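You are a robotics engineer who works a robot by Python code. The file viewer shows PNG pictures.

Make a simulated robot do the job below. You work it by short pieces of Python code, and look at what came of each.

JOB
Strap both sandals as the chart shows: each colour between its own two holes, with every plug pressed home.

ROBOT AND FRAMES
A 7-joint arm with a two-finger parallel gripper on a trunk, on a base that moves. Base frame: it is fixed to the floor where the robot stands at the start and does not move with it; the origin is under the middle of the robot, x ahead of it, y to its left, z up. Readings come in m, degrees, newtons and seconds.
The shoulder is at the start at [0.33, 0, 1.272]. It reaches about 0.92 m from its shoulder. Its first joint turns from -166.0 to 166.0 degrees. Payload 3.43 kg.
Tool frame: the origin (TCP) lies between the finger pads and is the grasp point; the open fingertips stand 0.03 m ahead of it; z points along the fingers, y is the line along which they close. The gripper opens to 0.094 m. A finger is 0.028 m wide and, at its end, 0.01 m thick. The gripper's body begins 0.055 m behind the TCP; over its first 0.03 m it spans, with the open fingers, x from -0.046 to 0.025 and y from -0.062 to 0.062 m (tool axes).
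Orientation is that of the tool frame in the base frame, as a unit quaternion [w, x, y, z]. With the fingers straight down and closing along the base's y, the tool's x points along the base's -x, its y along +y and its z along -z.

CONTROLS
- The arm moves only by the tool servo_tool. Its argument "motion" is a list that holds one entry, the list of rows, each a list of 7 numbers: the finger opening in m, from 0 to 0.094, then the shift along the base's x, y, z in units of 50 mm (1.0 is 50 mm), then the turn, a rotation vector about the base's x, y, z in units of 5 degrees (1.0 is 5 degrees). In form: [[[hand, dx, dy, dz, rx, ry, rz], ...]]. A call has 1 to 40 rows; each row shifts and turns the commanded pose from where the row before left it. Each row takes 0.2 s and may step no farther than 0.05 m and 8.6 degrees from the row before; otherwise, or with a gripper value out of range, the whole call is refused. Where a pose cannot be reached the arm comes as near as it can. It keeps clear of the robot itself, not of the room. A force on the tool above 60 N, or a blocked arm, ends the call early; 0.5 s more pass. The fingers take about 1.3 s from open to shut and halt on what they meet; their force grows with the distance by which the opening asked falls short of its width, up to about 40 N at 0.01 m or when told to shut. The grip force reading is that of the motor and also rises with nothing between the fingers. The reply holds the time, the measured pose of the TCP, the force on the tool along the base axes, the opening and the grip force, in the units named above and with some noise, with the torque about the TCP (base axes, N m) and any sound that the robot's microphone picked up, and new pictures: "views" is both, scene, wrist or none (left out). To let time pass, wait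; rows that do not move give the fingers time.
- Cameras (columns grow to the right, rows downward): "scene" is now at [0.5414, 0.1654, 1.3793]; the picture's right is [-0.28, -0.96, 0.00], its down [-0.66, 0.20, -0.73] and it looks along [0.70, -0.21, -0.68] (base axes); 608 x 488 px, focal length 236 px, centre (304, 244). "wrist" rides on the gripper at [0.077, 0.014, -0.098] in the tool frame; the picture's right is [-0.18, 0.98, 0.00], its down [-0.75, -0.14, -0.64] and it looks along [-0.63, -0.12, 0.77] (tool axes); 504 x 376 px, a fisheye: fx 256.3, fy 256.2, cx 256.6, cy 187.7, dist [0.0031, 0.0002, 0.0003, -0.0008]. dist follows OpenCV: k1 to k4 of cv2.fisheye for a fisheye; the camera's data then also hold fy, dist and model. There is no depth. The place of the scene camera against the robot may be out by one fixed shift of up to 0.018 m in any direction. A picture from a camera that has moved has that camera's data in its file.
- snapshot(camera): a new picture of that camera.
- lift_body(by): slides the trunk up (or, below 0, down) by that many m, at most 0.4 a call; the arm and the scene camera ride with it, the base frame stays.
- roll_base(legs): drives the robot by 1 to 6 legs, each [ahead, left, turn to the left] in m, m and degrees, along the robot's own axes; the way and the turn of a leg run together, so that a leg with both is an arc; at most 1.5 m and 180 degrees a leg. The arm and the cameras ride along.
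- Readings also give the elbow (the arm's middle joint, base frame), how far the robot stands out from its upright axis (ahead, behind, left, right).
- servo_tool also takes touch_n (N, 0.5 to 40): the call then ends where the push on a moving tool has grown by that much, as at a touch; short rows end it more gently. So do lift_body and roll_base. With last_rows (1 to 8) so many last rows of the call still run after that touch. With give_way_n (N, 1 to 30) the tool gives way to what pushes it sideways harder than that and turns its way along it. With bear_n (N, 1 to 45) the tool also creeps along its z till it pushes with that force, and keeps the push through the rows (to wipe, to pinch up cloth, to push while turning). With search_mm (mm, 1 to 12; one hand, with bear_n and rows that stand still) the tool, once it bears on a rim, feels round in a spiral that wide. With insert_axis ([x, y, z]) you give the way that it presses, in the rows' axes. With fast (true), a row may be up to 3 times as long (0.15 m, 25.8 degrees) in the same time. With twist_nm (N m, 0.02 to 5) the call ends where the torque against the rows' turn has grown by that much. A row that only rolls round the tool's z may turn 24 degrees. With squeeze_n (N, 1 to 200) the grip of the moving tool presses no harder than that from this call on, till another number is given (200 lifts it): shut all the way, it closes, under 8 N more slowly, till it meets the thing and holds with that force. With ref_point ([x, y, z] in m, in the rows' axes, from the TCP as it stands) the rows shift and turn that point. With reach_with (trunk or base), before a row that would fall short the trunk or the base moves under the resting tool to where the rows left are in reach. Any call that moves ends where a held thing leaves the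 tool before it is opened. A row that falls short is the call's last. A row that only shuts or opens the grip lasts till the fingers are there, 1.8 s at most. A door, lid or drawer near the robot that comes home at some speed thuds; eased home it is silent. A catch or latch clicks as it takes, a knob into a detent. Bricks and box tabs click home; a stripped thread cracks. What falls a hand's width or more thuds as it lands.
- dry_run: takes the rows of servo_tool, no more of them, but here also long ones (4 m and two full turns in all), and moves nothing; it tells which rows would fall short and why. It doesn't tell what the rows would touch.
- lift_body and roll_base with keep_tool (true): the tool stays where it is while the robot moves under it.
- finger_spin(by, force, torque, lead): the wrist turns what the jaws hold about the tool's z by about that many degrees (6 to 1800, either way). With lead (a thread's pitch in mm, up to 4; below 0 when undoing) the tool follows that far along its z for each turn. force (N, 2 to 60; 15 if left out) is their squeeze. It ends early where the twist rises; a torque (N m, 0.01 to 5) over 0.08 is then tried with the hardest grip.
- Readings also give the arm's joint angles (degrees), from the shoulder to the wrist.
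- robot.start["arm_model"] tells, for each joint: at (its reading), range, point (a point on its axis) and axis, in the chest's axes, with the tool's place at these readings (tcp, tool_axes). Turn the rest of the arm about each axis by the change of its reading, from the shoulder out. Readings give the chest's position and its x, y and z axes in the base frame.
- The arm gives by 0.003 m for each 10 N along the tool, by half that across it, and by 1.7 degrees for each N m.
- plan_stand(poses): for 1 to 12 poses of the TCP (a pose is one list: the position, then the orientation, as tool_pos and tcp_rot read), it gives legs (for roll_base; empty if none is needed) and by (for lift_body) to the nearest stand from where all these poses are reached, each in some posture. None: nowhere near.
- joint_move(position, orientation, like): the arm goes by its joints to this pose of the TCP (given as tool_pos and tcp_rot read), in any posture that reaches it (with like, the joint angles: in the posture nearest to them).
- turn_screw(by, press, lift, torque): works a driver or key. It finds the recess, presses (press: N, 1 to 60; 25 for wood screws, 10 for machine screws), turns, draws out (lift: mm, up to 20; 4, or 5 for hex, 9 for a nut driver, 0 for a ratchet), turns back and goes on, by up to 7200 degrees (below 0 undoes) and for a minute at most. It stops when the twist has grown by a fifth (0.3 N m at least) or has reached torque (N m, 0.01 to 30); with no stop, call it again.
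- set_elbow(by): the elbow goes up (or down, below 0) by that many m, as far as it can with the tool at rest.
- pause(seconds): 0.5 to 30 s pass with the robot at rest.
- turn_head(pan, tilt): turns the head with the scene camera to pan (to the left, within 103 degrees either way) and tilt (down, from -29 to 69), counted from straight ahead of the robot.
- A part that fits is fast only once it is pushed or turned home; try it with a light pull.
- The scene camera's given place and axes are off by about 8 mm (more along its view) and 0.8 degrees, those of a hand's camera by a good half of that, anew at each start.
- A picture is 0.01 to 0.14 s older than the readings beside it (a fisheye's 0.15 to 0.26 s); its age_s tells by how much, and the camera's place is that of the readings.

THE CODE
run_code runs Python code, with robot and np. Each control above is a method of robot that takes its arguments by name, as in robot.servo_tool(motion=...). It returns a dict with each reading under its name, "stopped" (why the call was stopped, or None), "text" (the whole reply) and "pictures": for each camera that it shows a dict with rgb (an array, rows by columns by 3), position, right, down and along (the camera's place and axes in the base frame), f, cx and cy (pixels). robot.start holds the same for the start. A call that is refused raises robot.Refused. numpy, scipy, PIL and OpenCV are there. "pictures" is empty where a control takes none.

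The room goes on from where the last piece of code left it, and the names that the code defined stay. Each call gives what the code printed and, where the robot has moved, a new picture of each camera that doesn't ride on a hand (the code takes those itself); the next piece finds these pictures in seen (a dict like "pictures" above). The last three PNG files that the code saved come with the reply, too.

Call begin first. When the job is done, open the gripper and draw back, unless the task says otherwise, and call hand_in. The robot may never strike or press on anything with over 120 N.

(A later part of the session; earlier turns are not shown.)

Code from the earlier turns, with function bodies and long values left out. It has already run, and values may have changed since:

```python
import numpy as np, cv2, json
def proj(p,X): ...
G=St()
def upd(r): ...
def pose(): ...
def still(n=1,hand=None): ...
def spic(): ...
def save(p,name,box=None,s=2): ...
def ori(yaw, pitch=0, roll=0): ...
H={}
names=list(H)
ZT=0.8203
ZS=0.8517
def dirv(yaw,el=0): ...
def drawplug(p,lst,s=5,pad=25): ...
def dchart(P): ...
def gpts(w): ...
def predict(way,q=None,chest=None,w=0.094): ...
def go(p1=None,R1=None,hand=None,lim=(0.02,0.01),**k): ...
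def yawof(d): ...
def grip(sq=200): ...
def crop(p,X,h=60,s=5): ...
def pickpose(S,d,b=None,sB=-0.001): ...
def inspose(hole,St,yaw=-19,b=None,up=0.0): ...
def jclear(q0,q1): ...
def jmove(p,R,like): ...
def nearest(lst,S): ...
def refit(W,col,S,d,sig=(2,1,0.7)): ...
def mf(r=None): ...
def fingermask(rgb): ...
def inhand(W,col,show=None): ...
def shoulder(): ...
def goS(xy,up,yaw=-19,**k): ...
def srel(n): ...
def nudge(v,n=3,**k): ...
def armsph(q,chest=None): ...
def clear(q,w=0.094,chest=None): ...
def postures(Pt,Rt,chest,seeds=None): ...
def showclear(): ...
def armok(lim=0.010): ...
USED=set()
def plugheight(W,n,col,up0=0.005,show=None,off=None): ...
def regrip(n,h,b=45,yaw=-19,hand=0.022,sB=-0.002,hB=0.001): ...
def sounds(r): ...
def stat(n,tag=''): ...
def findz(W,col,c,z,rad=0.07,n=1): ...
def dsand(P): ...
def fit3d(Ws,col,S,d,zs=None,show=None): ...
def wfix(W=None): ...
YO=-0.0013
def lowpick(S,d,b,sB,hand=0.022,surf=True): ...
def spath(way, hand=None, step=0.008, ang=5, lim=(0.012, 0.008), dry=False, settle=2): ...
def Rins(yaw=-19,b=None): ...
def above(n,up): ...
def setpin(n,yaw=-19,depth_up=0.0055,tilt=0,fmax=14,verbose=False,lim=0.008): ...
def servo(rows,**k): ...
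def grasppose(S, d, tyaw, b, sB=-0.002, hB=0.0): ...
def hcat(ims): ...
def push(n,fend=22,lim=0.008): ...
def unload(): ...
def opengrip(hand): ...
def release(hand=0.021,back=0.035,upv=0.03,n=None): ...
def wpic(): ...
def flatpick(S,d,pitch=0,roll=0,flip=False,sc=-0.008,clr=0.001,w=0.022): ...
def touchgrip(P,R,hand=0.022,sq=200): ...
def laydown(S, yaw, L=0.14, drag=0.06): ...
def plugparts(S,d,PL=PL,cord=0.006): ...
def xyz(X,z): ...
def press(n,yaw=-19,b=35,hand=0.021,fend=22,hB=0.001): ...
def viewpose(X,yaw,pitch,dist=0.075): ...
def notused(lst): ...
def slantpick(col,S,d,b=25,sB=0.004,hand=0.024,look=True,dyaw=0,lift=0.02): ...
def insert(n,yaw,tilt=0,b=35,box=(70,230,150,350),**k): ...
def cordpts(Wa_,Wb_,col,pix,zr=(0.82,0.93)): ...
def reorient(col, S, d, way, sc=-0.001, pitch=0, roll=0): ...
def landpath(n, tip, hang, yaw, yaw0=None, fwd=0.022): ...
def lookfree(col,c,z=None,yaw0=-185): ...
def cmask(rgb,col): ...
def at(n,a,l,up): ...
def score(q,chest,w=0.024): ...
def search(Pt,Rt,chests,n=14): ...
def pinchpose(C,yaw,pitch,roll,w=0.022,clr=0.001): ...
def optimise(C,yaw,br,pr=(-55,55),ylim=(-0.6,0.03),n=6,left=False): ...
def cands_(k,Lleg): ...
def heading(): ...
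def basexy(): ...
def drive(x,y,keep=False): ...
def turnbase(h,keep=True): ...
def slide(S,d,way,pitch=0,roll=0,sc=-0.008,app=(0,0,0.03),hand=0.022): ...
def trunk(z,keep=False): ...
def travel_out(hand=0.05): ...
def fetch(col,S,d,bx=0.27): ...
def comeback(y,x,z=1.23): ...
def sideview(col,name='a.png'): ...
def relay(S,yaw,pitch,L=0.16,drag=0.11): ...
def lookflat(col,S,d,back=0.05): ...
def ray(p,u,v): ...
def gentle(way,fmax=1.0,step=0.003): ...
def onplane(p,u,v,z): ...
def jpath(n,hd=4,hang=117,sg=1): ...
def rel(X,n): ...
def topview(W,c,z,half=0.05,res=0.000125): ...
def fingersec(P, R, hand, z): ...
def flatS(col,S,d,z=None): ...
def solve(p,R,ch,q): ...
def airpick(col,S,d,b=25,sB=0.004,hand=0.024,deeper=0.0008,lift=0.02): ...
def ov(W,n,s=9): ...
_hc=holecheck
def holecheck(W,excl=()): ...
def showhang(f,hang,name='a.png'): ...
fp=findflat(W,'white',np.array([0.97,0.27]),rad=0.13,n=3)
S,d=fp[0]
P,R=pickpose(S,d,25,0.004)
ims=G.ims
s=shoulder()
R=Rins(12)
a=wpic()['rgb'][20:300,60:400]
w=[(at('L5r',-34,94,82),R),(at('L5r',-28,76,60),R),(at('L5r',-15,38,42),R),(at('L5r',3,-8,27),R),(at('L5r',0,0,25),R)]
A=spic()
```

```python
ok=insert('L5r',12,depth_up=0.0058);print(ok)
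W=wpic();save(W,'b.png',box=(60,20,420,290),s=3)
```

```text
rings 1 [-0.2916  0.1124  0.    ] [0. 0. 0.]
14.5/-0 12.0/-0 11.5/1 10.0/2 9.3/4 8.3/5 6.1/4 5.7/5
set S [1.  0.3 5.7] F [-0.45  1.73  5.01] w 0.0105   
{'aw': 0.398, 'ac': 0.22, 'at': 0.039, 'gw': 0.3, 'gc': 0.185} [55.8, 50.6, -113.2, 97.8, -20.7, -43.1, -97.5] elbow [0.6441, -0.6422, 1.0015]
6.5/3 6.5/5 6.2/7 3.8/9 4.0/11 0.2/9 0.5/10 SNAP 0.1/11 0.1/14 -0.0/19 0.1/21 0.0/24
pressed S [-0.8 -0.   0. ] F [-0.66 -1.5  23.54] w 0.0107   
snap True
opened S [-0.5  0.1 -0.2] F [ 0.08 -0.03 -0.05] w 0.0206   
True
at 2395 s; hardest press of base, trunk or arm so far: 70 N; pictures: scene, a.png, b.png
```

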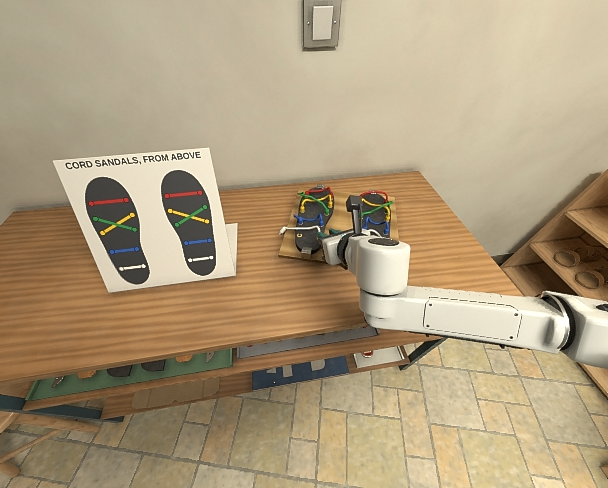

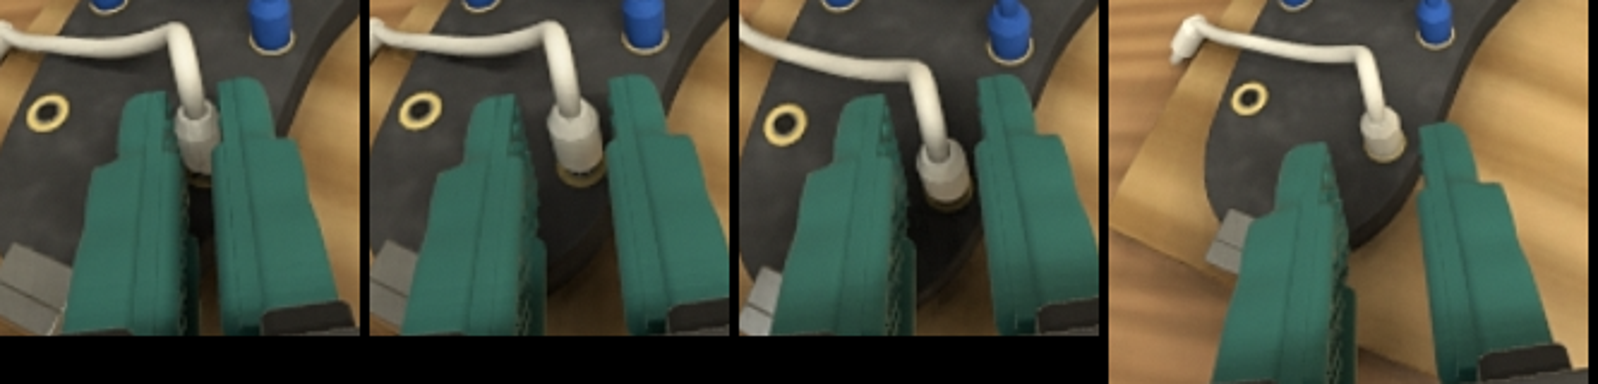

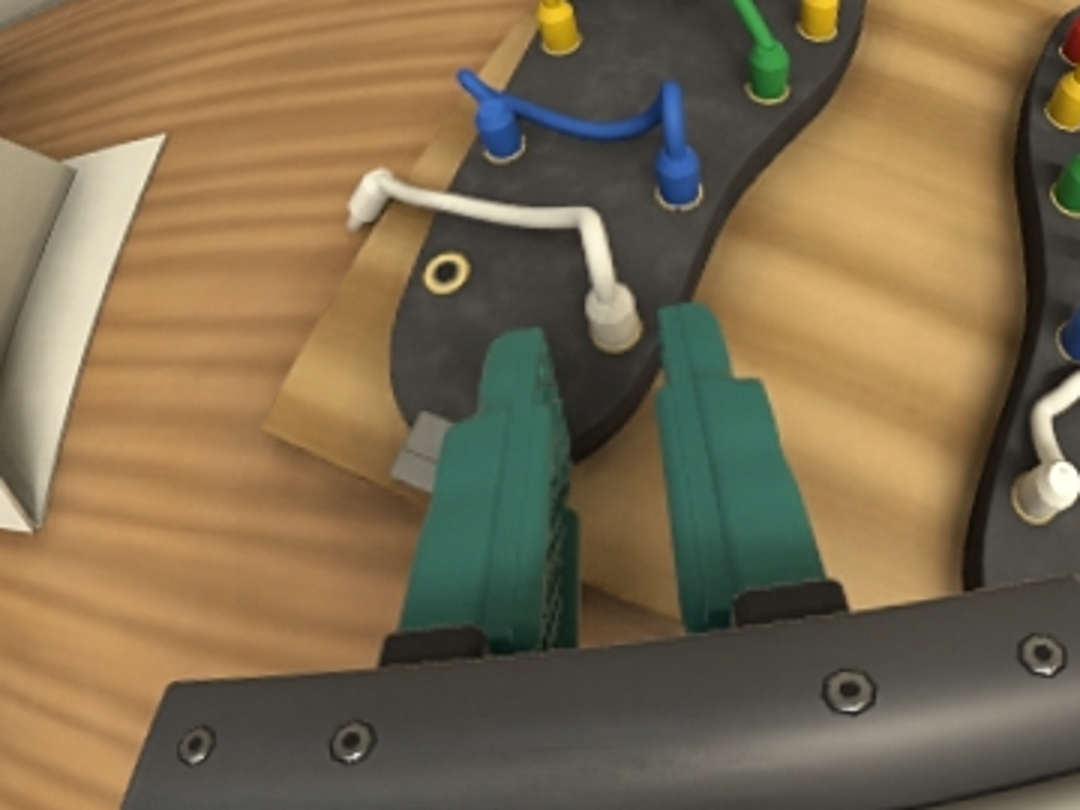

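```python
X=at('L5r',15,98,-10)
go(pose()[0]+[0,0,0.04],hand=0.07,quiet=True)
Ws=[]
for yaw,pitch,dist in [(-185,-55,0.105),(-220,-25,0.10),(-260,-15,0.10)]:
    go(*viewpose(X,yaw,pitch,dist),quiet=True);servo(still(3));showclear();Ws.append(wpic());print(_hc(Ws[-1],USED)*1000)
save(hcat([crop(W,X,45,5) for W in Ws]),'a.png',s=1)
```

```text
{'aw': 0.388, 'ac': 0.119, 'at': 0.117, 'gw': 0.298, 'gc': 0.064} [28.6, 60.1, -103.6, 101.3, 2.5, -81.7, -88.6] elbow [0.7539, -0.5527, 1.0393]
[0. 0. 0.]
{'aw': 0.278, 'ac': 0.05, 'at': 0.166, 'gw': 0.233, 'gc': 0.032} [6.4, 65.9, -75.9, 70.9, 37.8, -98.5, -81.7] elbow [0.7997, -0.4324, 1.0894]
rings 1 [ 0.3283 -1.2842  0.    ] [0. 0. 0.]
[ 0.3283 -1.2842  0.    ]
{'aw': 0.216, 'ac': 0.038, 'at': 0.178, 'gw': 0.209, 'gc': 0.044} [-6.0, 72.1, -63.6, 40.9, 45.6, -100.1, -59.0] elbow [0.8126, -0.3606, 1.1344]
rings 1 [ 0.8174 -0.6912  0.    ] [0. 0. 0.]
[ 0.8174 -0.6912  0.    ]
at 2405 s; hardest press of base, trunk or arm so far: 70 N; pictures: scene, a.png
```

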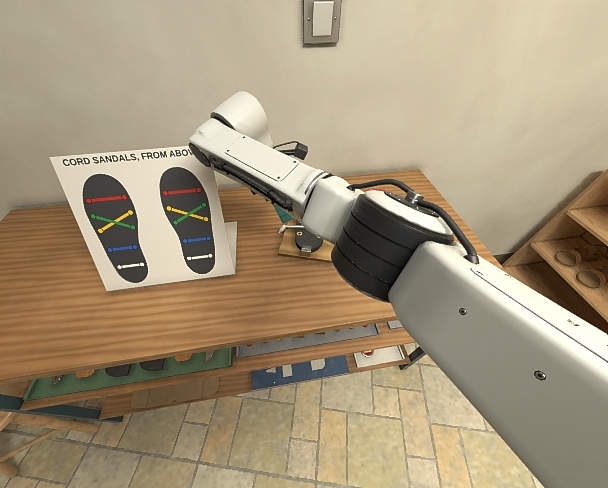

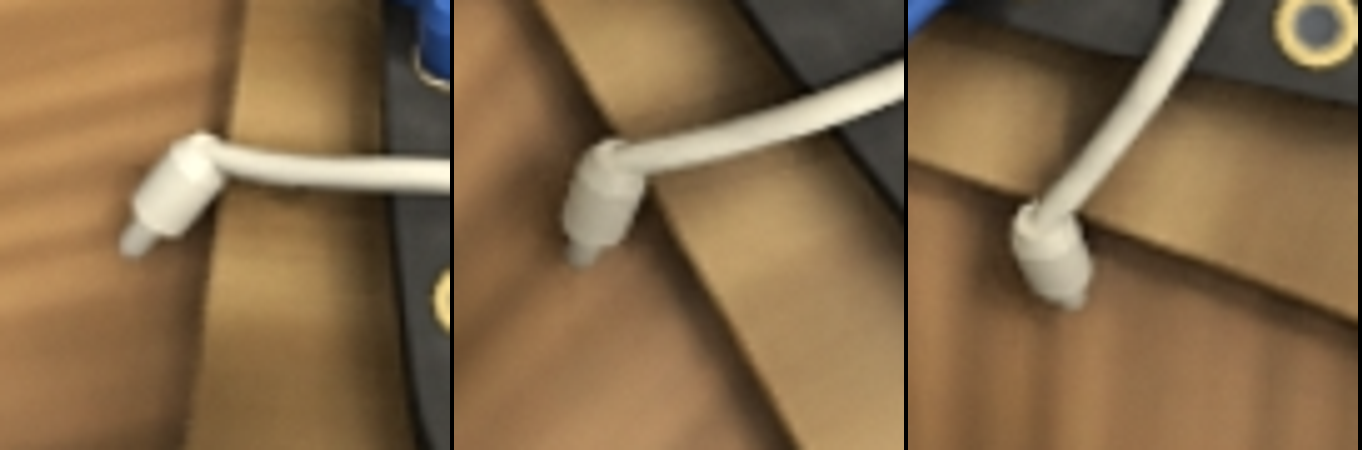

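```python
from scipy.optimize import least_squares
def tri(pts):
    uv=[np.floor(proj(W,X))-45+np.array(p)/5-0.5 for W,p in zip(Ws,pts)]
    r=least_squares(lambda Y:np.concatenate([proj(W,Y)-u for W,u in zip(Ws,uv)]),X,x_scale=0.001);print(r.fun.round(1));return r.x
rear=tri([(203,148),(158,153),(132,215)]);tip=tri([(130,248),(126,258),(168,302)])
d=(tip-rear)/np.linalg.norm(tip-rear);print(rel(rear,'L5r'),rel(tip,'L5r'),np.linalg.norm(tip-rear),yawof(d),np.degrees(np.arcsin(d[2])))
S,d=fit3d(Ws,'white',rear+0.018*d,d,show='b.png');print(rel(S,'L5r'),(S+0.012*d)[2]-ZT)
for b in (25,35):
    P,R=pickpose(S,d,b,0.004);print(b,predict([(P+[0,0,0.04],R),(P,R)],w=0.024))
    for x in (-0.014,0.014):
        print([rel(P+R.apply([x,y,0.03]),'L5r').round(0) for y in (-0.023,0.023)])
```

```text
[ 2.3  0.2 -0.4  0.7 -0.8  1.3]
[ 1.  -0.1 -0.7  0.5  0.1  0.1]
[ 32.5074 102.9555 -11.7541] [ 20.3358 119.1765 -30.3178] 0.02749323033397146 107.6832738509349 -42.470314756568676
white S [ 1.1404 -0.2554  0.8319] yaw 98.8 el -40.9 e 0.174 z-ZS -19.8
[ 24.8184 111.5922 -19.7524] 0.00378975086166633
25 (array([ -11.,   80., -112.,   29.,   90.,  -78.,  -56.]), np.float64(0.0127), {'aw': 0.211, 'ac': 0.005, 'at': 0.109, 'gw': 0.205, 'gc': 0.046})
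[array([ 42., 128., -18.]), array([  1., 107., -18.])]
[array([ 55., 105., -10.]), array([ 14.,  83., -10.])]
35 (array([-14.,  77., -99.,  14.,  90., -77., -68.]), np.float64(0.007), {'aw': 0.198, 'ac': 0.013, 'at': 0.105, 'gw': 0.197, 'gc': 0.063})
[array([ 41., 131., -15.]), array([ -0., 109., -15.])]
[array([ 54., 106., -12.]), array([ 13.,  85., -12.])]
at 2405 s; hardest press of base, trunk or arm so far: 70 N; pictures: b.png
```

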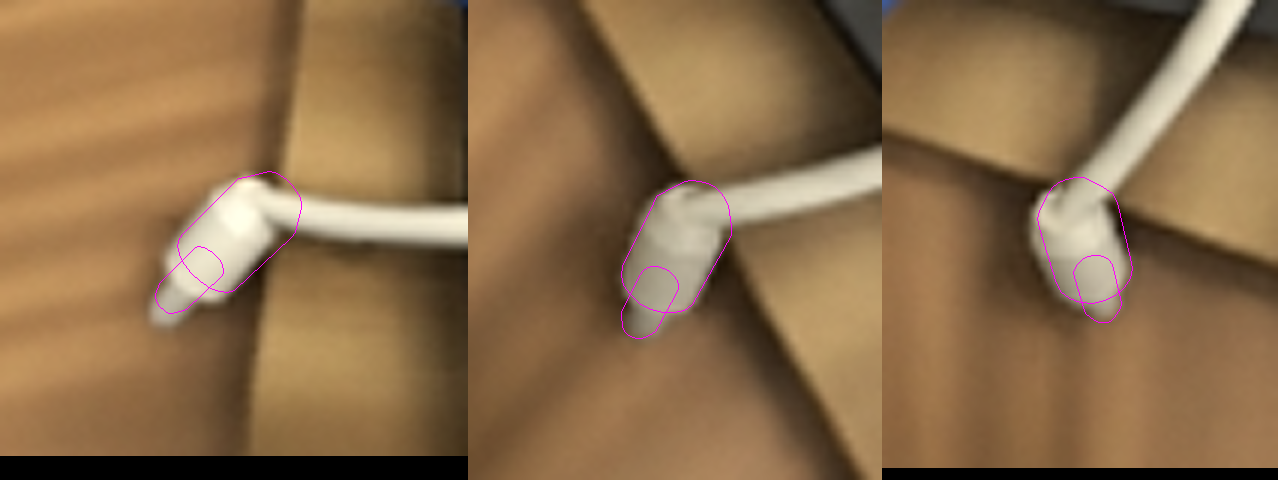

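```python
d=(tip-rear)/np.linalg.norm(tip-rear);S=rear+0.0165*d;print(rel(S,'L5r'))
go([1.10,-0.30,0.99],ori(-250,0),hand=0.03,quiet=True);drive(0.25,-0.44,keep=True)
yw=100;dp=dirv(yw);R=ori(yw-360,0)
P=xyz(S+0.002*dp,ZS-0.0165+0.03)-YO*R.apply([0,1,0])
print(predict([(P+[0,0,0.04],R),(P,R)],w=0.028))
go(P+[0,0,0.045],R,hand=0.028,quiet=True);go(P+[0,0,0.02],R,hand=0.028,step=0.006,quiet=True,fix=1);showclear()
W=wpic();im=drawplug(W,[(S,d)],pad=45,s=6);save(im,'a.png',s=1)
```

```text
[ 25.2026 112.6905 -22.895 ]
base [ 0.2517 -0.4399] 0.8 None
(array([  17.,   57.,  -75.,   85.,   55., -100.,  -40.]), np.float64(0.0), {'aw': 0.192, 'ac': 0.05, 'at': 0.101, 'gw': 0.197, 'gc': 0.069})
{'aw': 0.192, 'ac': 0.059, 'at': 0.12, 'gw': 0.197, 'gc': 0.071} [19.9, 64.5, -82.6, 87.3, 64.0, -95.5, -34.8] elbow [0.9108, -0.5089, 1.0751]
at 2413 s; hardest press of base, trunk or arm so far: 70 N; pictures: scene, a.png
```

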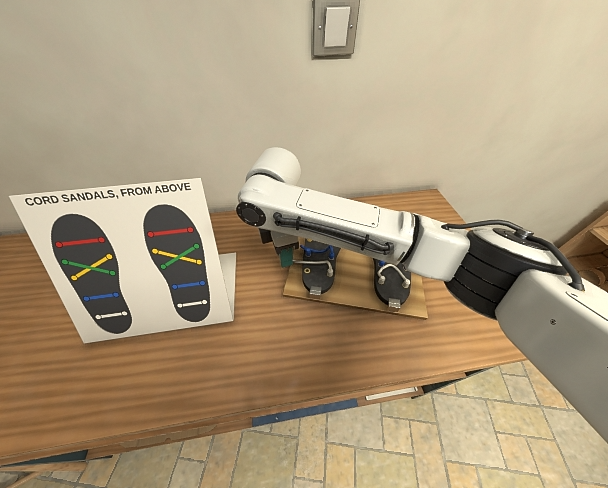

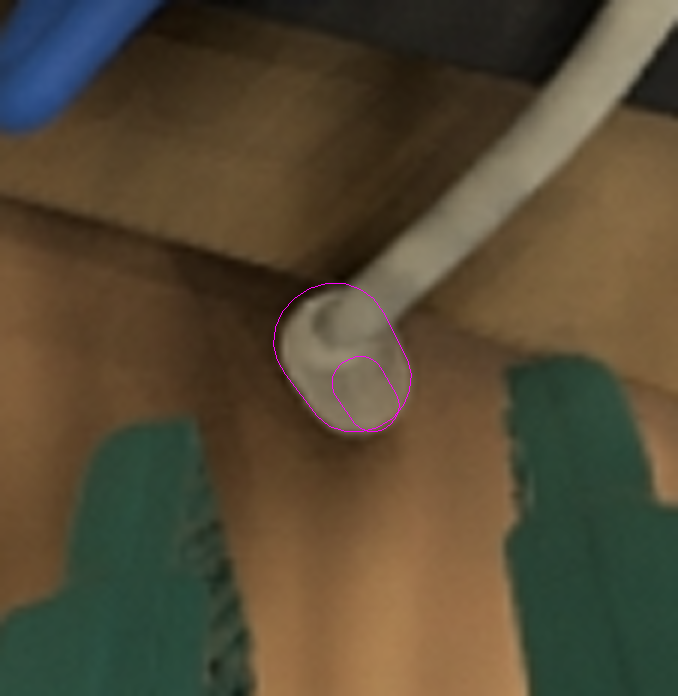

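```python
P=xyz(S+0.002*dp,ZS-0.0185+0.03)-YO*R.apply([0,1,0])
ok=touchgrip(P,R,hand=0.024);print(ok,G.last['gripper_width'])
p,R=pose();dw=dirv(yw,-42.5);G.St=R.inv().apply(S-p);G.St[1]=YO;G.dt=R.inv().apply(dw);print(G.St,G.dt)
if ok:
    spath([(at('L5r',24,110,10),R)],step=0.005);print(mf());a=drawplug(wpic(),[(shoulder(),pose()[1].apply(G.dt))],pad=45,s=4)
    w=[(at('L5r',5,88,20),ori(-240,8)),(at('L5r',-16,58,20),ori(-210,18)),(at('L5r',-20,40,16),ori(-190,24))]
    print(spath(w,dry=True));spath(w,step=0.005);print(mf());showclear()
    save(a,'a.png',s=1);save(wpic(),'b.png',box=(130,0,420,260),s=2.5)
    p,R=pose();print([rel(p+R.apply([x,0,0.03]),'L5r').round(0) for x in (-0.014,0.014)],rel(shoulder()+0.012*R.apply(G.dt),'L5r'))
```

```text
touch err [-0.3767 -1.1837  1.3   ] [-1.26  0.38  5.48]
w 0.0094
True 0.0094
[ 0.0018 -0.0013  0.0349] [-0.74   -0.0041  0.6726]
[-0.28 -0.38  0.21]
(array([  27.,   68.,  -82.,   85.,   90., -105., -109.]), np.float64(0.0), {'aw': 0.163, 'ac': 0.073, 'at': 0.118, 'gw': 0.16, 'gc': 0.077})
[ 0.45 -0.04 -0.83]
{'aw': 0.163, 'ac': 0.114, 'at': 0.118, 'gw': 0.16, 'gc': 0.122} [26.8, 70.7, -86.0, 85.0, 92.9, -100.8, -109.5] elbow [0.9136, -0.5536, 1.1104]
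[array([-32.,  38.,  27.]), array([-7., 42., 15.])] [-31.3321  39.1752  12.1355]
at 2431 s; hardest press of base, trunk or arm so far: 70 N; pictures: scene, a.png, b.png
```

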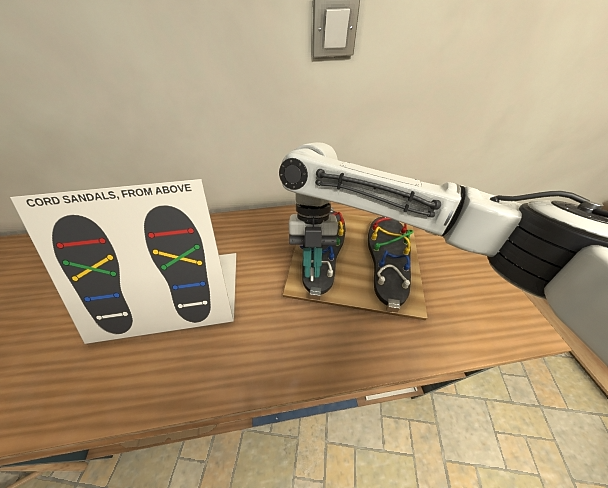

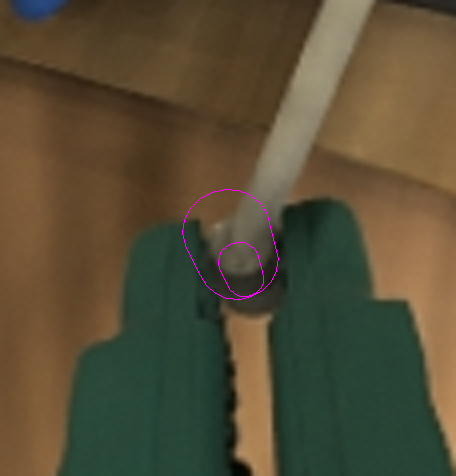

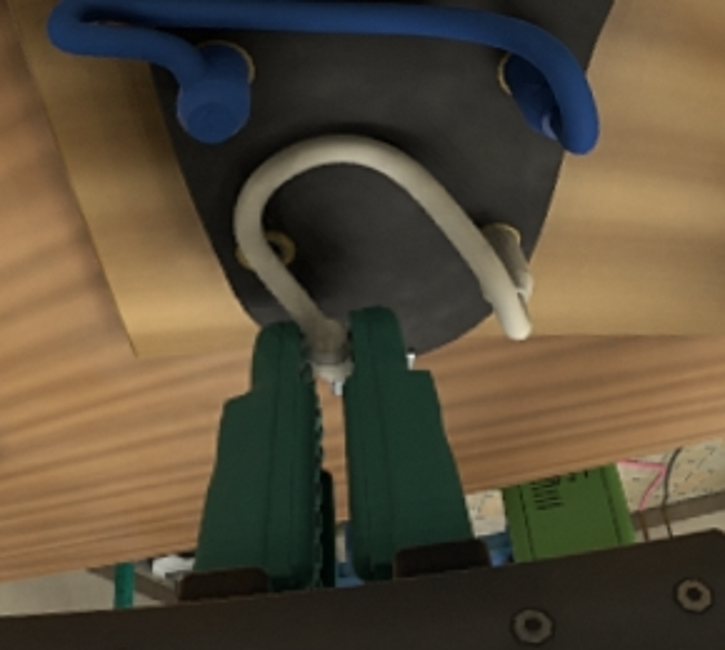

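```python
spath([(at('L5r',-17,36,14),ori(-178,24))],step=0.004,ang=3)
for i in range(10):
    nudge([0,0,-0.0012],n=3)
    if mf()[2]>1.2: break
print(srel('L5r'),mf());opengrip(0.022);go(pose()[0]+[0,0,0.03],quiet=True,step=0.008)
S,d=lookfree('white',at('L5r',-18,36,0)[:2],yaw0=-195)
print(S,rel(S,'L5r'),yawof(d),np.degrees(np.arcsin(d[2])),G.W2['off']);showclear()
```

```text
[-15.7935  34.8234   5.1985] [-0.12 -0.04  2.12]
white [ 1.074  -0.309   0.8577] yaw -160.1 sc 0.84 e 0.010
white [ 1.0908 -0.3033  0.8577] yaw 17.6 sc 0.60 e 0.094
white S [ 1.0727 -0.3105  0.8575] yaw -159.8 el -4.1 e 0.118 z-ZS 5.8
[ 1.0727 -0.3105  0.8575] [-20.9271  37.2527   5.771 ] -159.8387896617005 -4.084895840807522 [0. 0. 0.]
{'aw': 0.277, 'ac': 0.141, 'at': 0.171, 'gw': 0.213, 'gc': 0.113} [35.9, 90.2, -104.3, 116.0, 76.0, -73.3, -116.2] elbow [0.9041, -0.6182, 1.2164]
at 2448 s; hardest press of base, trunk or arm so far: 70 N; pictures: scene, b.png, c.png
```

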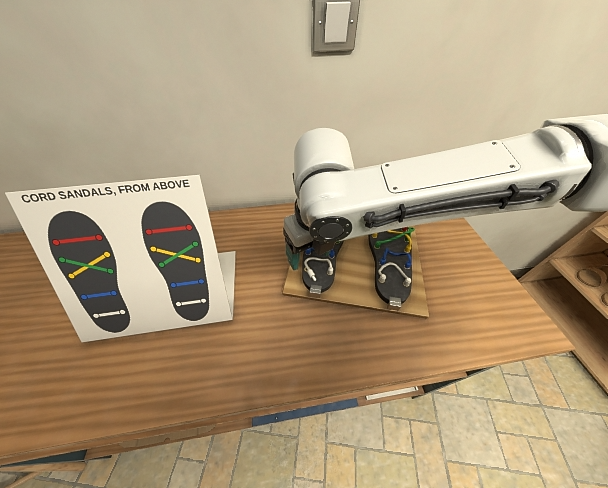

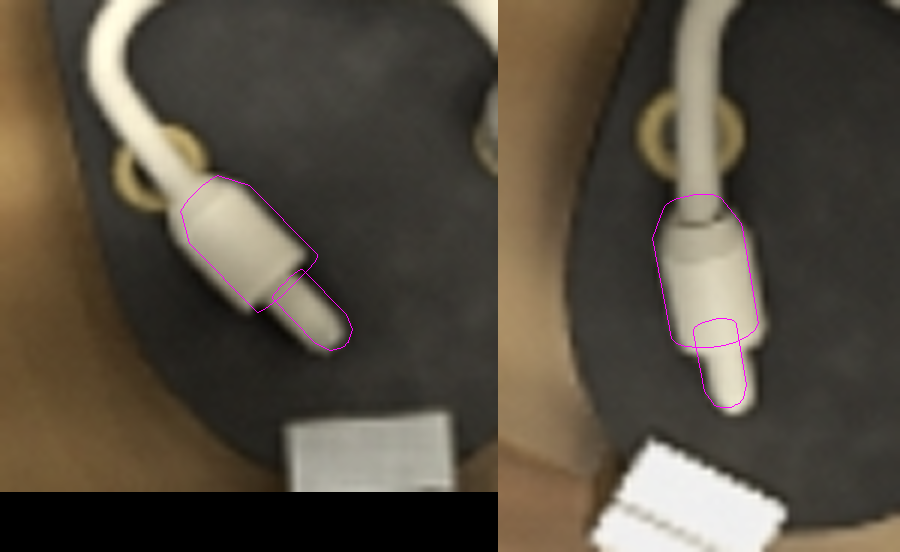

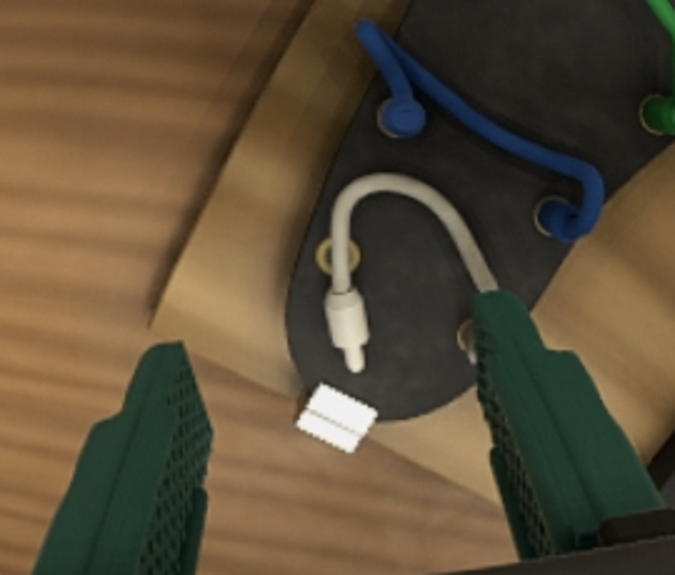

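```python
S,d=flatS('white',S,d)
P,R=pickpose(S,d,25,0.004);print(predict([(P+[0,0,0.03],R),(P,R)],w=0.024))
slantpick('white',S,d,b=25,look=False,lift=0.012,hand=0.022);showclear()
save(wpic(),'b.png',box=(100,0,440,280),s=2.5)
```

```text
refit [-1.2488 -1.3549  0.1759] e 0.015
(array([  18.,   85., -105.,   79.,  104.,  -93., -139.]), np.float64(0.0), {'aw': 0.159, 'ac': 0.06, 'at': 0.102, 'gw': 0.149, 'gc': 0.097})
refit [-8.1626 -0.3025 -1.6223] e 0.252
touch: err mm [-0.6824  0.1006 -0.1059] along 0.6 [-1.55 -1.39  4.15]
grip w 0.0107 along -0.9 [-0.11 -0.59  3.82]
St [-8.8117 -1.3    33.9171] b 24.8
{'aw': 0.16, 'ac': 0.062, 'at': 0.113, 'gw': 0.149, 'gc': 0.1} [18.2, 85.1, -104.1, 80.3, 104.2, -93.7, -138.3] elbow [0.9427, -0.5111, 1.1842]
at 2462 s; hardest press of base, trunk or arm so far: 70 N; pictures: scene, a.png, b.png
```

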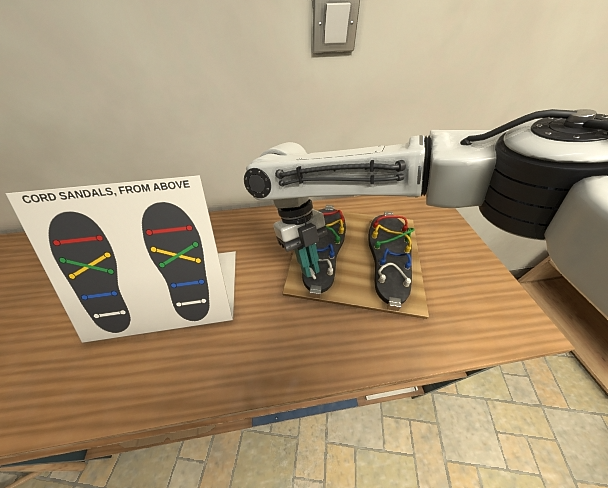

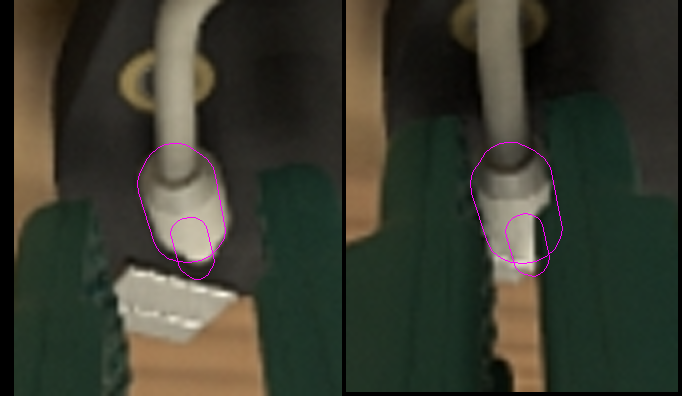

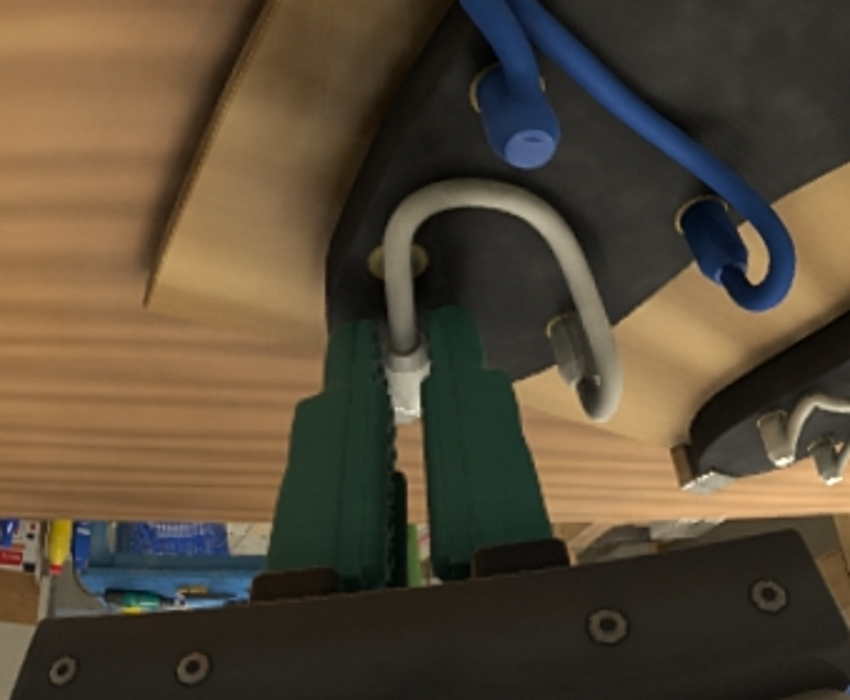

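```python
G.St=G.St-0.002*G.dt
w=[(at('L5l',-18,-6,17),ori(-180,8)),(at('L5l',-6,0,19),ori(-195,-15))]
print(spath(w,dry=True));spath(w,step=0.005);ims=[wpic()['rgb'][20:240,170:400]]
drive(0.17,-0.44,keep=True);print(srel('L5l'))
w=[(at('L5l',0,0,22),ori(-200,-45)),(at('L5l',0,0,24),Rins(-22))]
print(spath(w,dry=True))
for x in w: spath([x],step=0.005);print(mf());ims.append(wpic()['rgb'][20:240,170:400])
save(hcat(ims),'b.png',s=2.3);showclear()
```

```text
(array([  31.,   90., -113.,  114.,   64.,  -73.,  -74.]), np.float64(0.0), {'aw': 0.168, 'ac': 0.073, 'at': 0.115, 'gw': 0.153, 'gc': 0.102})
base [ 0.1683 -0.4394] 0.8 None
[-6.4509 -1.4832 19.9373]
(array([  18.,   81., -132.,  102.,   15.,  -94.,  -45.]), np.float64(0.0), {'aw': 0.299, 'ac': 0.103, 'at': 0.073, 'gw': 0.237, 'gc': 0.083})
[ 0.19 -0.51  0.31]
[-0.13 -0.1  -0.07]
{'aw': 0.374, 'ac': 0.104, 'at': 0.073, 'gw': 0.281, 'gc': 0.084} [17.9, 80.9, -131.3, 101.6, 14.7, -94.4, -45.1] elbow [0.8544, -0.5137, 1.1507]
at 2472 s; hardest press of base, trunk or arm so far: 70 N; pictures: scene, b.png
```

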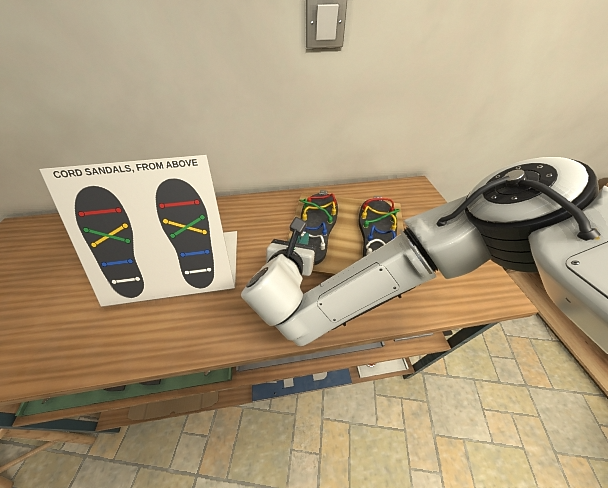

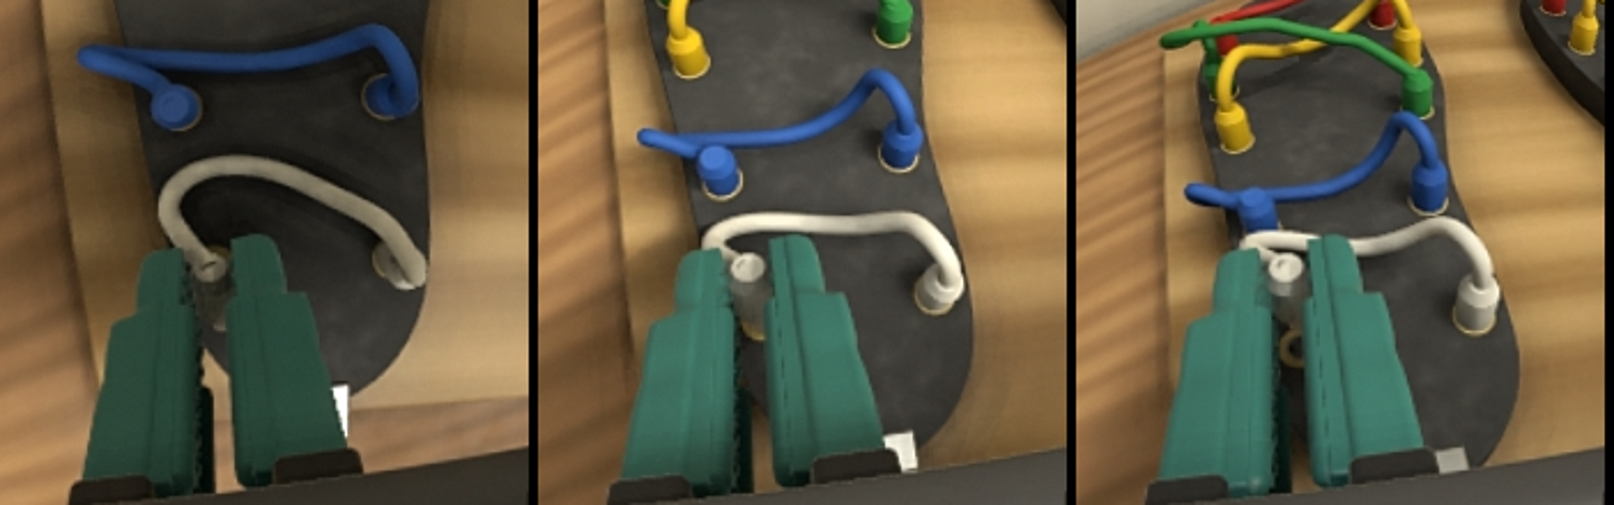

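```python
servo(still(3));save(ov(wpic(),'L5l'),'c.png',s=1)
G.hoff=np.array([0.0002,0.0003,0])
ok=insert('L5l',-22,depth_up=0.0062);print(ok);G.hoff=None
W=wpic();save(W,'b.png',box=(130,20,480,290),s=3)
```

```text
14.0/-0 11.9/-0 12.6/-0 10.4/1 8.9/2 8.6/3 5.7/3
set S [-0.   0.3  5.7] F [-0.91 -0.27  3.16] w 0.0106   
{'aw': 0.374, 'ac': 0.098, 'at': 0.058, 'gw': 0.281, 'gc': 0.08} [17.2, 79.2, -132.0, 99.3, 14.2, -93.5, -44.6] elbow [0.8493, -0.5112, 1.1376]
5.0/-0 3.5/5 3.3/6 2.2/8 1.1/10 2.2/12 -0.9/10 -2.5/10 SNAP -2.6/13 -2.6/15 -2.6/19 -2.7/22 -2.6/24
pressed S [-1.4 -0.2 -2.6] F [-1.91 -0.9  24.04] w 0.0105   
snap True
opened S [-1.2 -0.1 -3. ] F [-0.04 -0.14 -0.09] w 0.0206   
True
at 2508 s; hardest press of base, trunk or arm so far: 70 N; pictures: scene, c.png, a.png, b.png
```

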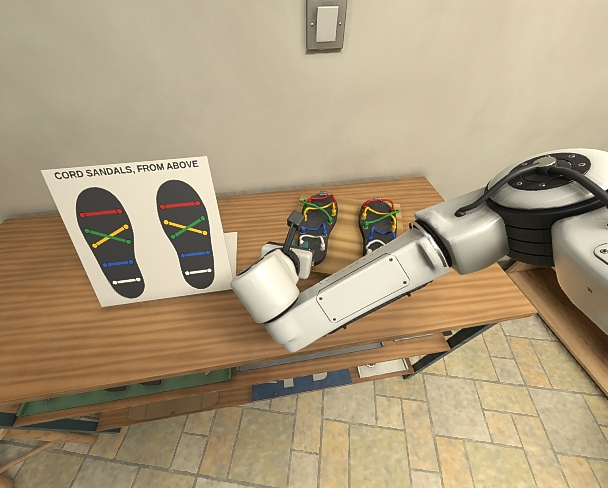

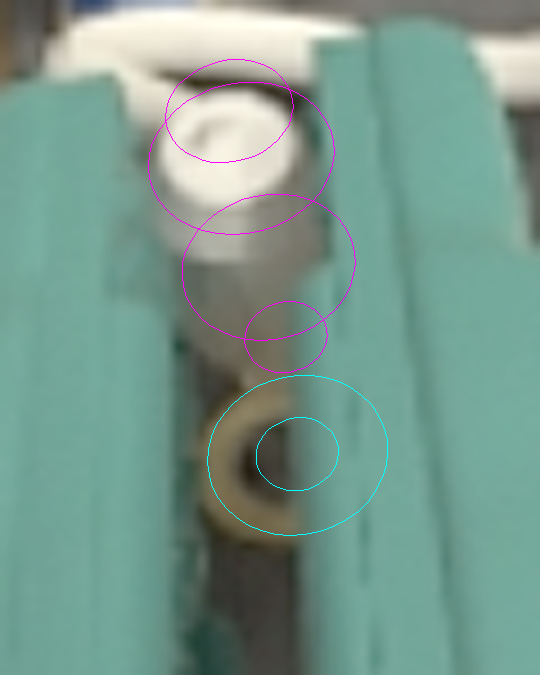

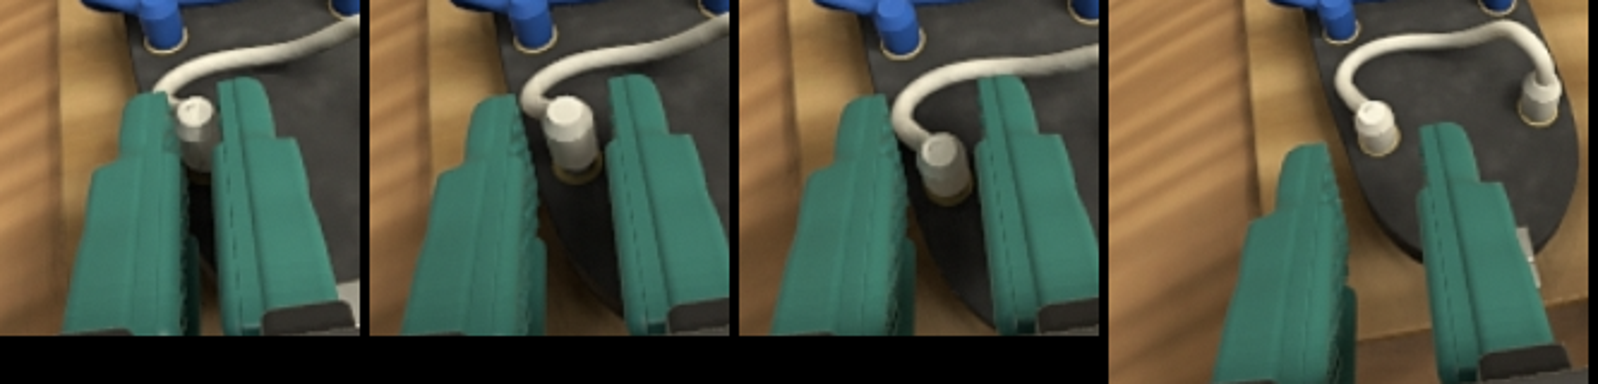

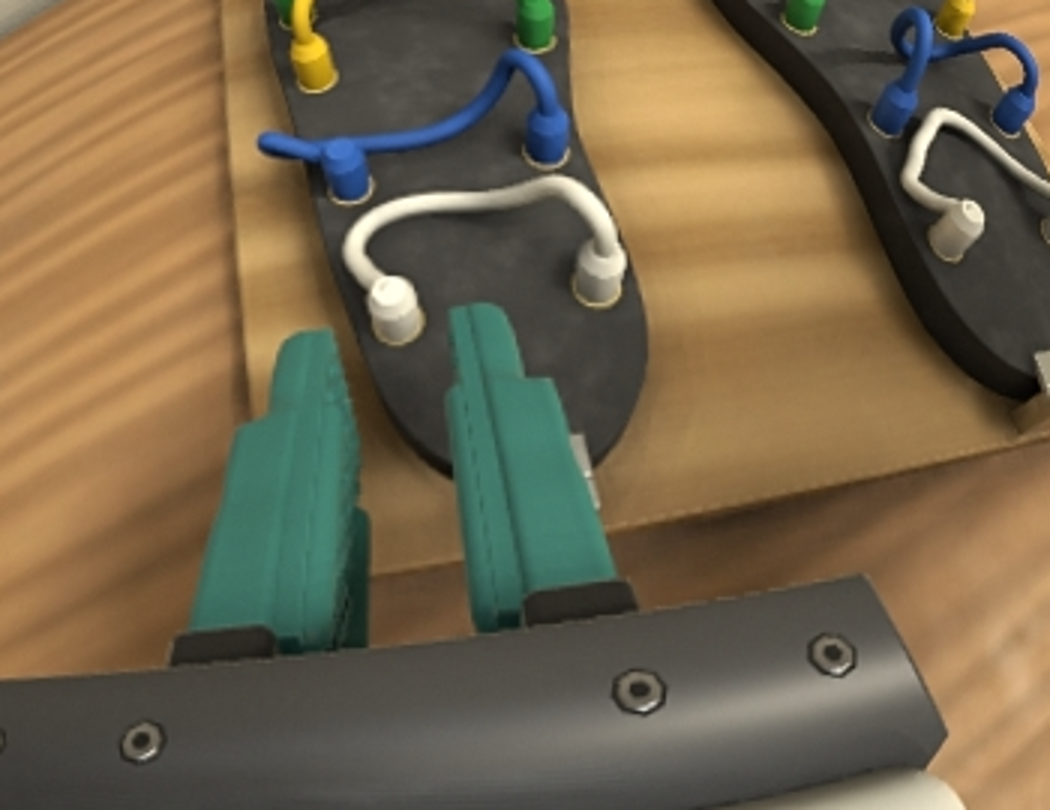

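```python
go(pose()[0]+[-0.015,0.005,0.05],hand=0.09,quiet=True)
ctr={s:np.mean([H[n] for n in names if n[0]==s],0) for s in 'LR'}
V={}
for key,X,yaw,pitch,dist in [('L1',ctr['L'],-190,-75,0.17),('R1',ctr['R'],-205,-75,0.17),('R2',ctr['R'],-150,-75,0.17)]:
    P,R=viewpose(X,yaw,pitch,dist);P=P+[0,0,0.035]
    print(key,P,predict([(P,R)]))
    go(P,R,quiet=True,lim=(0.04,0.03));servo(still(4));V[key]=wpic();showclear()
save(hcat([V[k]['rgb'][20:260,120:420] for k in ('L1','R1')]),'a.png',s=2.6);save(V['R2']['rgb'][20:280,60:440],'b.png',s=3)
```

```text
L1 [ 1.0183 -0.3255  0.9502] (array([  26.,   88., -140.,  119.,   -3.,  -99.,  -43.]), np.float64(0.0), {'aw': 0.421, 'ac': 0.16, 'at': 0.101, 'gw': 0.316, 'gc': 0.094})
{'aw': 0.442, 'ac': 0.193, 'at': 0.098, 'gw': 0.331, 'gc': 0.131} [27.4, 86.1, -138.8, 118.6, -4.7, -99.7, -45.6] elbow [0.8409, -0.5761, 1.1818]
R1 [ 0.9751 -0.4494  0.9502] (array([  41.,   86., -143.,  127.,   -5., -109.,  -42.]), np.float64(0.0), {'aw': 0.448, 'ac': 0.208, 'at': 0.101, 'gw': 0.335, 'gc': 0.151})
{'aw': 0.478, 'ac': 0.291, 'at': 0.104, 'gw': 0.365, 'gc': 0.262} [53.1, 70.1, -133.5, 123.7, -20.8, -104.9, -63.6] elbow [0.7283, -0.6877, 1.0894]
R2 [ 0.9787 -0.5963  0.9502] (array([  73.,   99., -140.,   99., -103.,  -37.,   11.]), np.float64(0.0002), {'aw': 0.467, 'ac': 0.315, 'at': 0.108, 'gw': 0.355, 'gc': 0.278})
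{'aw': 0.468, 'ac': 0.504, 'at': 0.132, 'gw': 0.356, 'gc': 0.402} [78.9, 95.9, -132.3, 99.7, -111.8, -28.7, 15.7] elbow [0.5998, -0.7935, 1.2435]
at 2518 s; hardest press of base, trunk or arm so far: 70 N; pictures: scene, a.png, b.png
```

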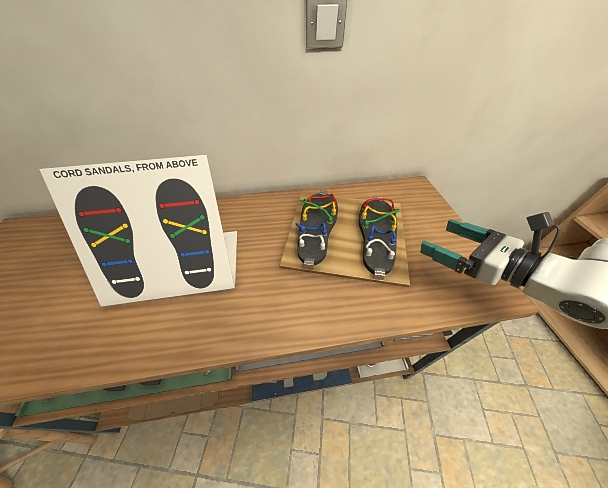

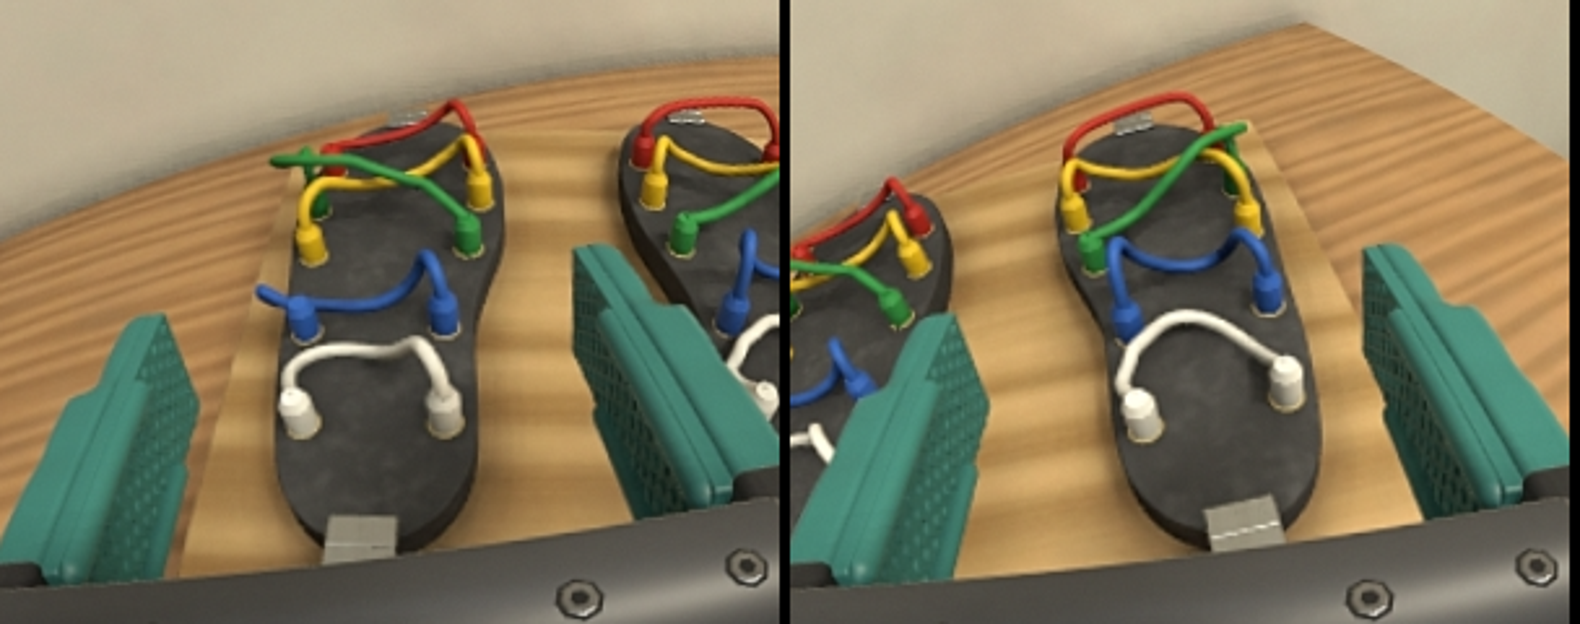

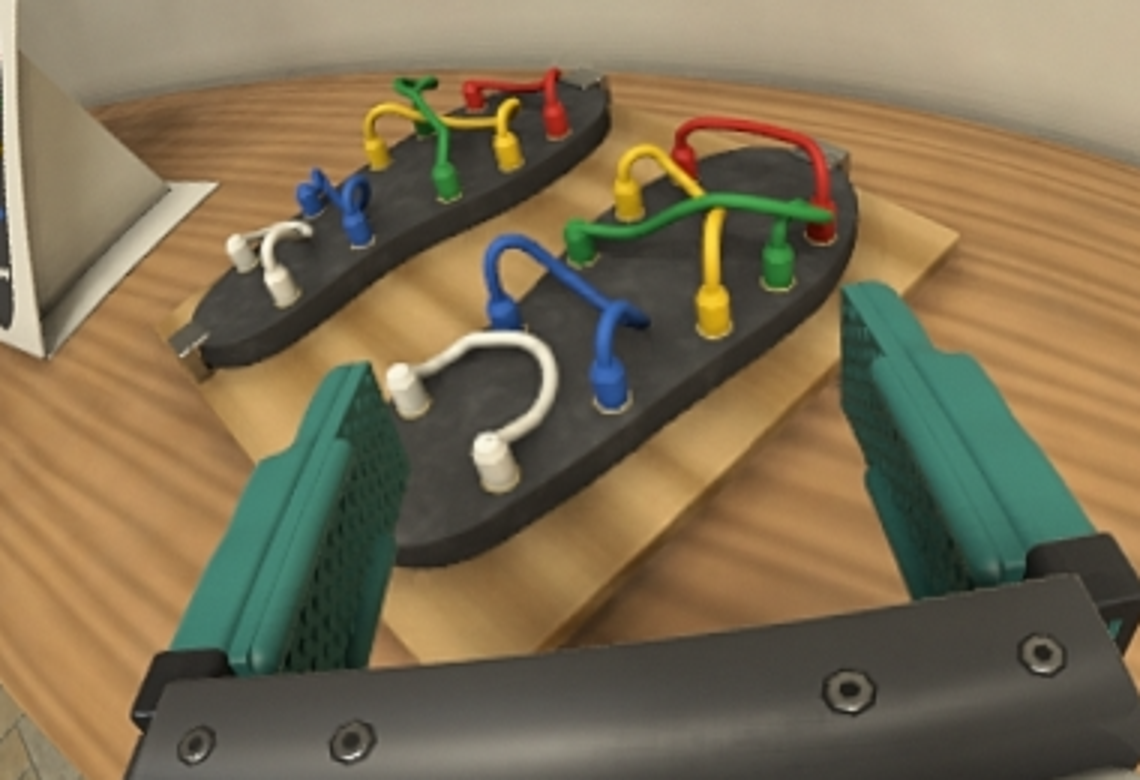

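```python
go([1.0,-0.50,1.0],ori(-195,-65),quiet=True,lim=(0.04,0.03));drive(0.27,-0.44,keep=True)
def mid(a,b): return (H[a]+H[b])/2
for key,X,yaw,pitch,dist in [('Ra',mid('R2l','R2r'),-225,-55,0.14),('Rb',mid('R2l','R2r'),-165,-55,0.14),('La',mid('L2l','L2r'),-160,-55,0.14),('Lb',mid('L2l','L2r'),-215,-45,0.14)]:
    P,R=viewpose(X,yaw,pitch,dist);P=P+[0,0,0.02]
    go(P,R,quiet=True,lim=(0.03,0.03));servo(still(4));V[key]=wpic();showclear()
def tile(k,n):
    W=V[k];sc=np.linalg.norm(W['position']-H[n]);h=int(round(0.019*256/sc));c=proj(W,H[n]+[0,0,0.008]).round().astype(int)
    im=W['rgb'][max(0,c[1]-h):c[1]+h,max(0,c[0]-h):c[0]+h];im=cv2.resize(im,(150,150),interpolation=cv2.INTER_CUBIC).copy()
    cv2.putText(im,n,(2,14),cv2.FONT_HERSHEY_SIMPLEX,0.5,(255,255,255),1);return im
rows=[]
for s,keys in (('L',('La','Lb','L1')),('R',('Ra','Rb','R2'))):
    for k in keys: rows.append(np.hstack([tile(k,s+str(r)+sd) for r in range(1,6) for sd in 'lr']))
save(np.vstack(rows),'a.png',s=1)
save(hcat([V[k]['rgb'][10:220,150:400] for k in ('La','Lb')]),'b.png',s=3)
```

```text
base [ 0.268  -0.4417] 0.8 None
{'aw': 0.331, 'ac': 0.203, 'at': 0.151, 'gw': 0.242, 'gc': 0.217} [44.8, 78.1, -117.1, 127.0, 23.0, -114.9, -50.6] elbow [0.8786, -0.6661, 1.1347]
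{'aw': 0.381, 'ac': 0.426, 'at': 0.163, 'gw': 0.285, 'gc': 0.359} [82.7, 96.6, -132.1, 126.9, -15.7, -28.2, -75.8] elbow [0.6765, -0.7966, 1.2456]
{'aw': 0.32, 'ac': 0.27, 'at': 0.138, 'gw': 0.222, 'gc': 0.205} [57.5, 95.3, -130.2, 125.1, -5.2, -42.9, -73.5] elbow [0.8254, -0.7361, 1.2397]
{'aw': 0.27, 'ac': 0.101, 'at': 0.178, 'gw': 0.186, 'gc': 0.089} [25.1, 89.7, -112.2, 114.5, 45.2, -99.4, -49.5] elbow [0.9511, -0.5556, 1.2149]
at 2536 s; hardest press of base, trunk or arm so far: 70 N; pictures: scene, a.png, b.png
```

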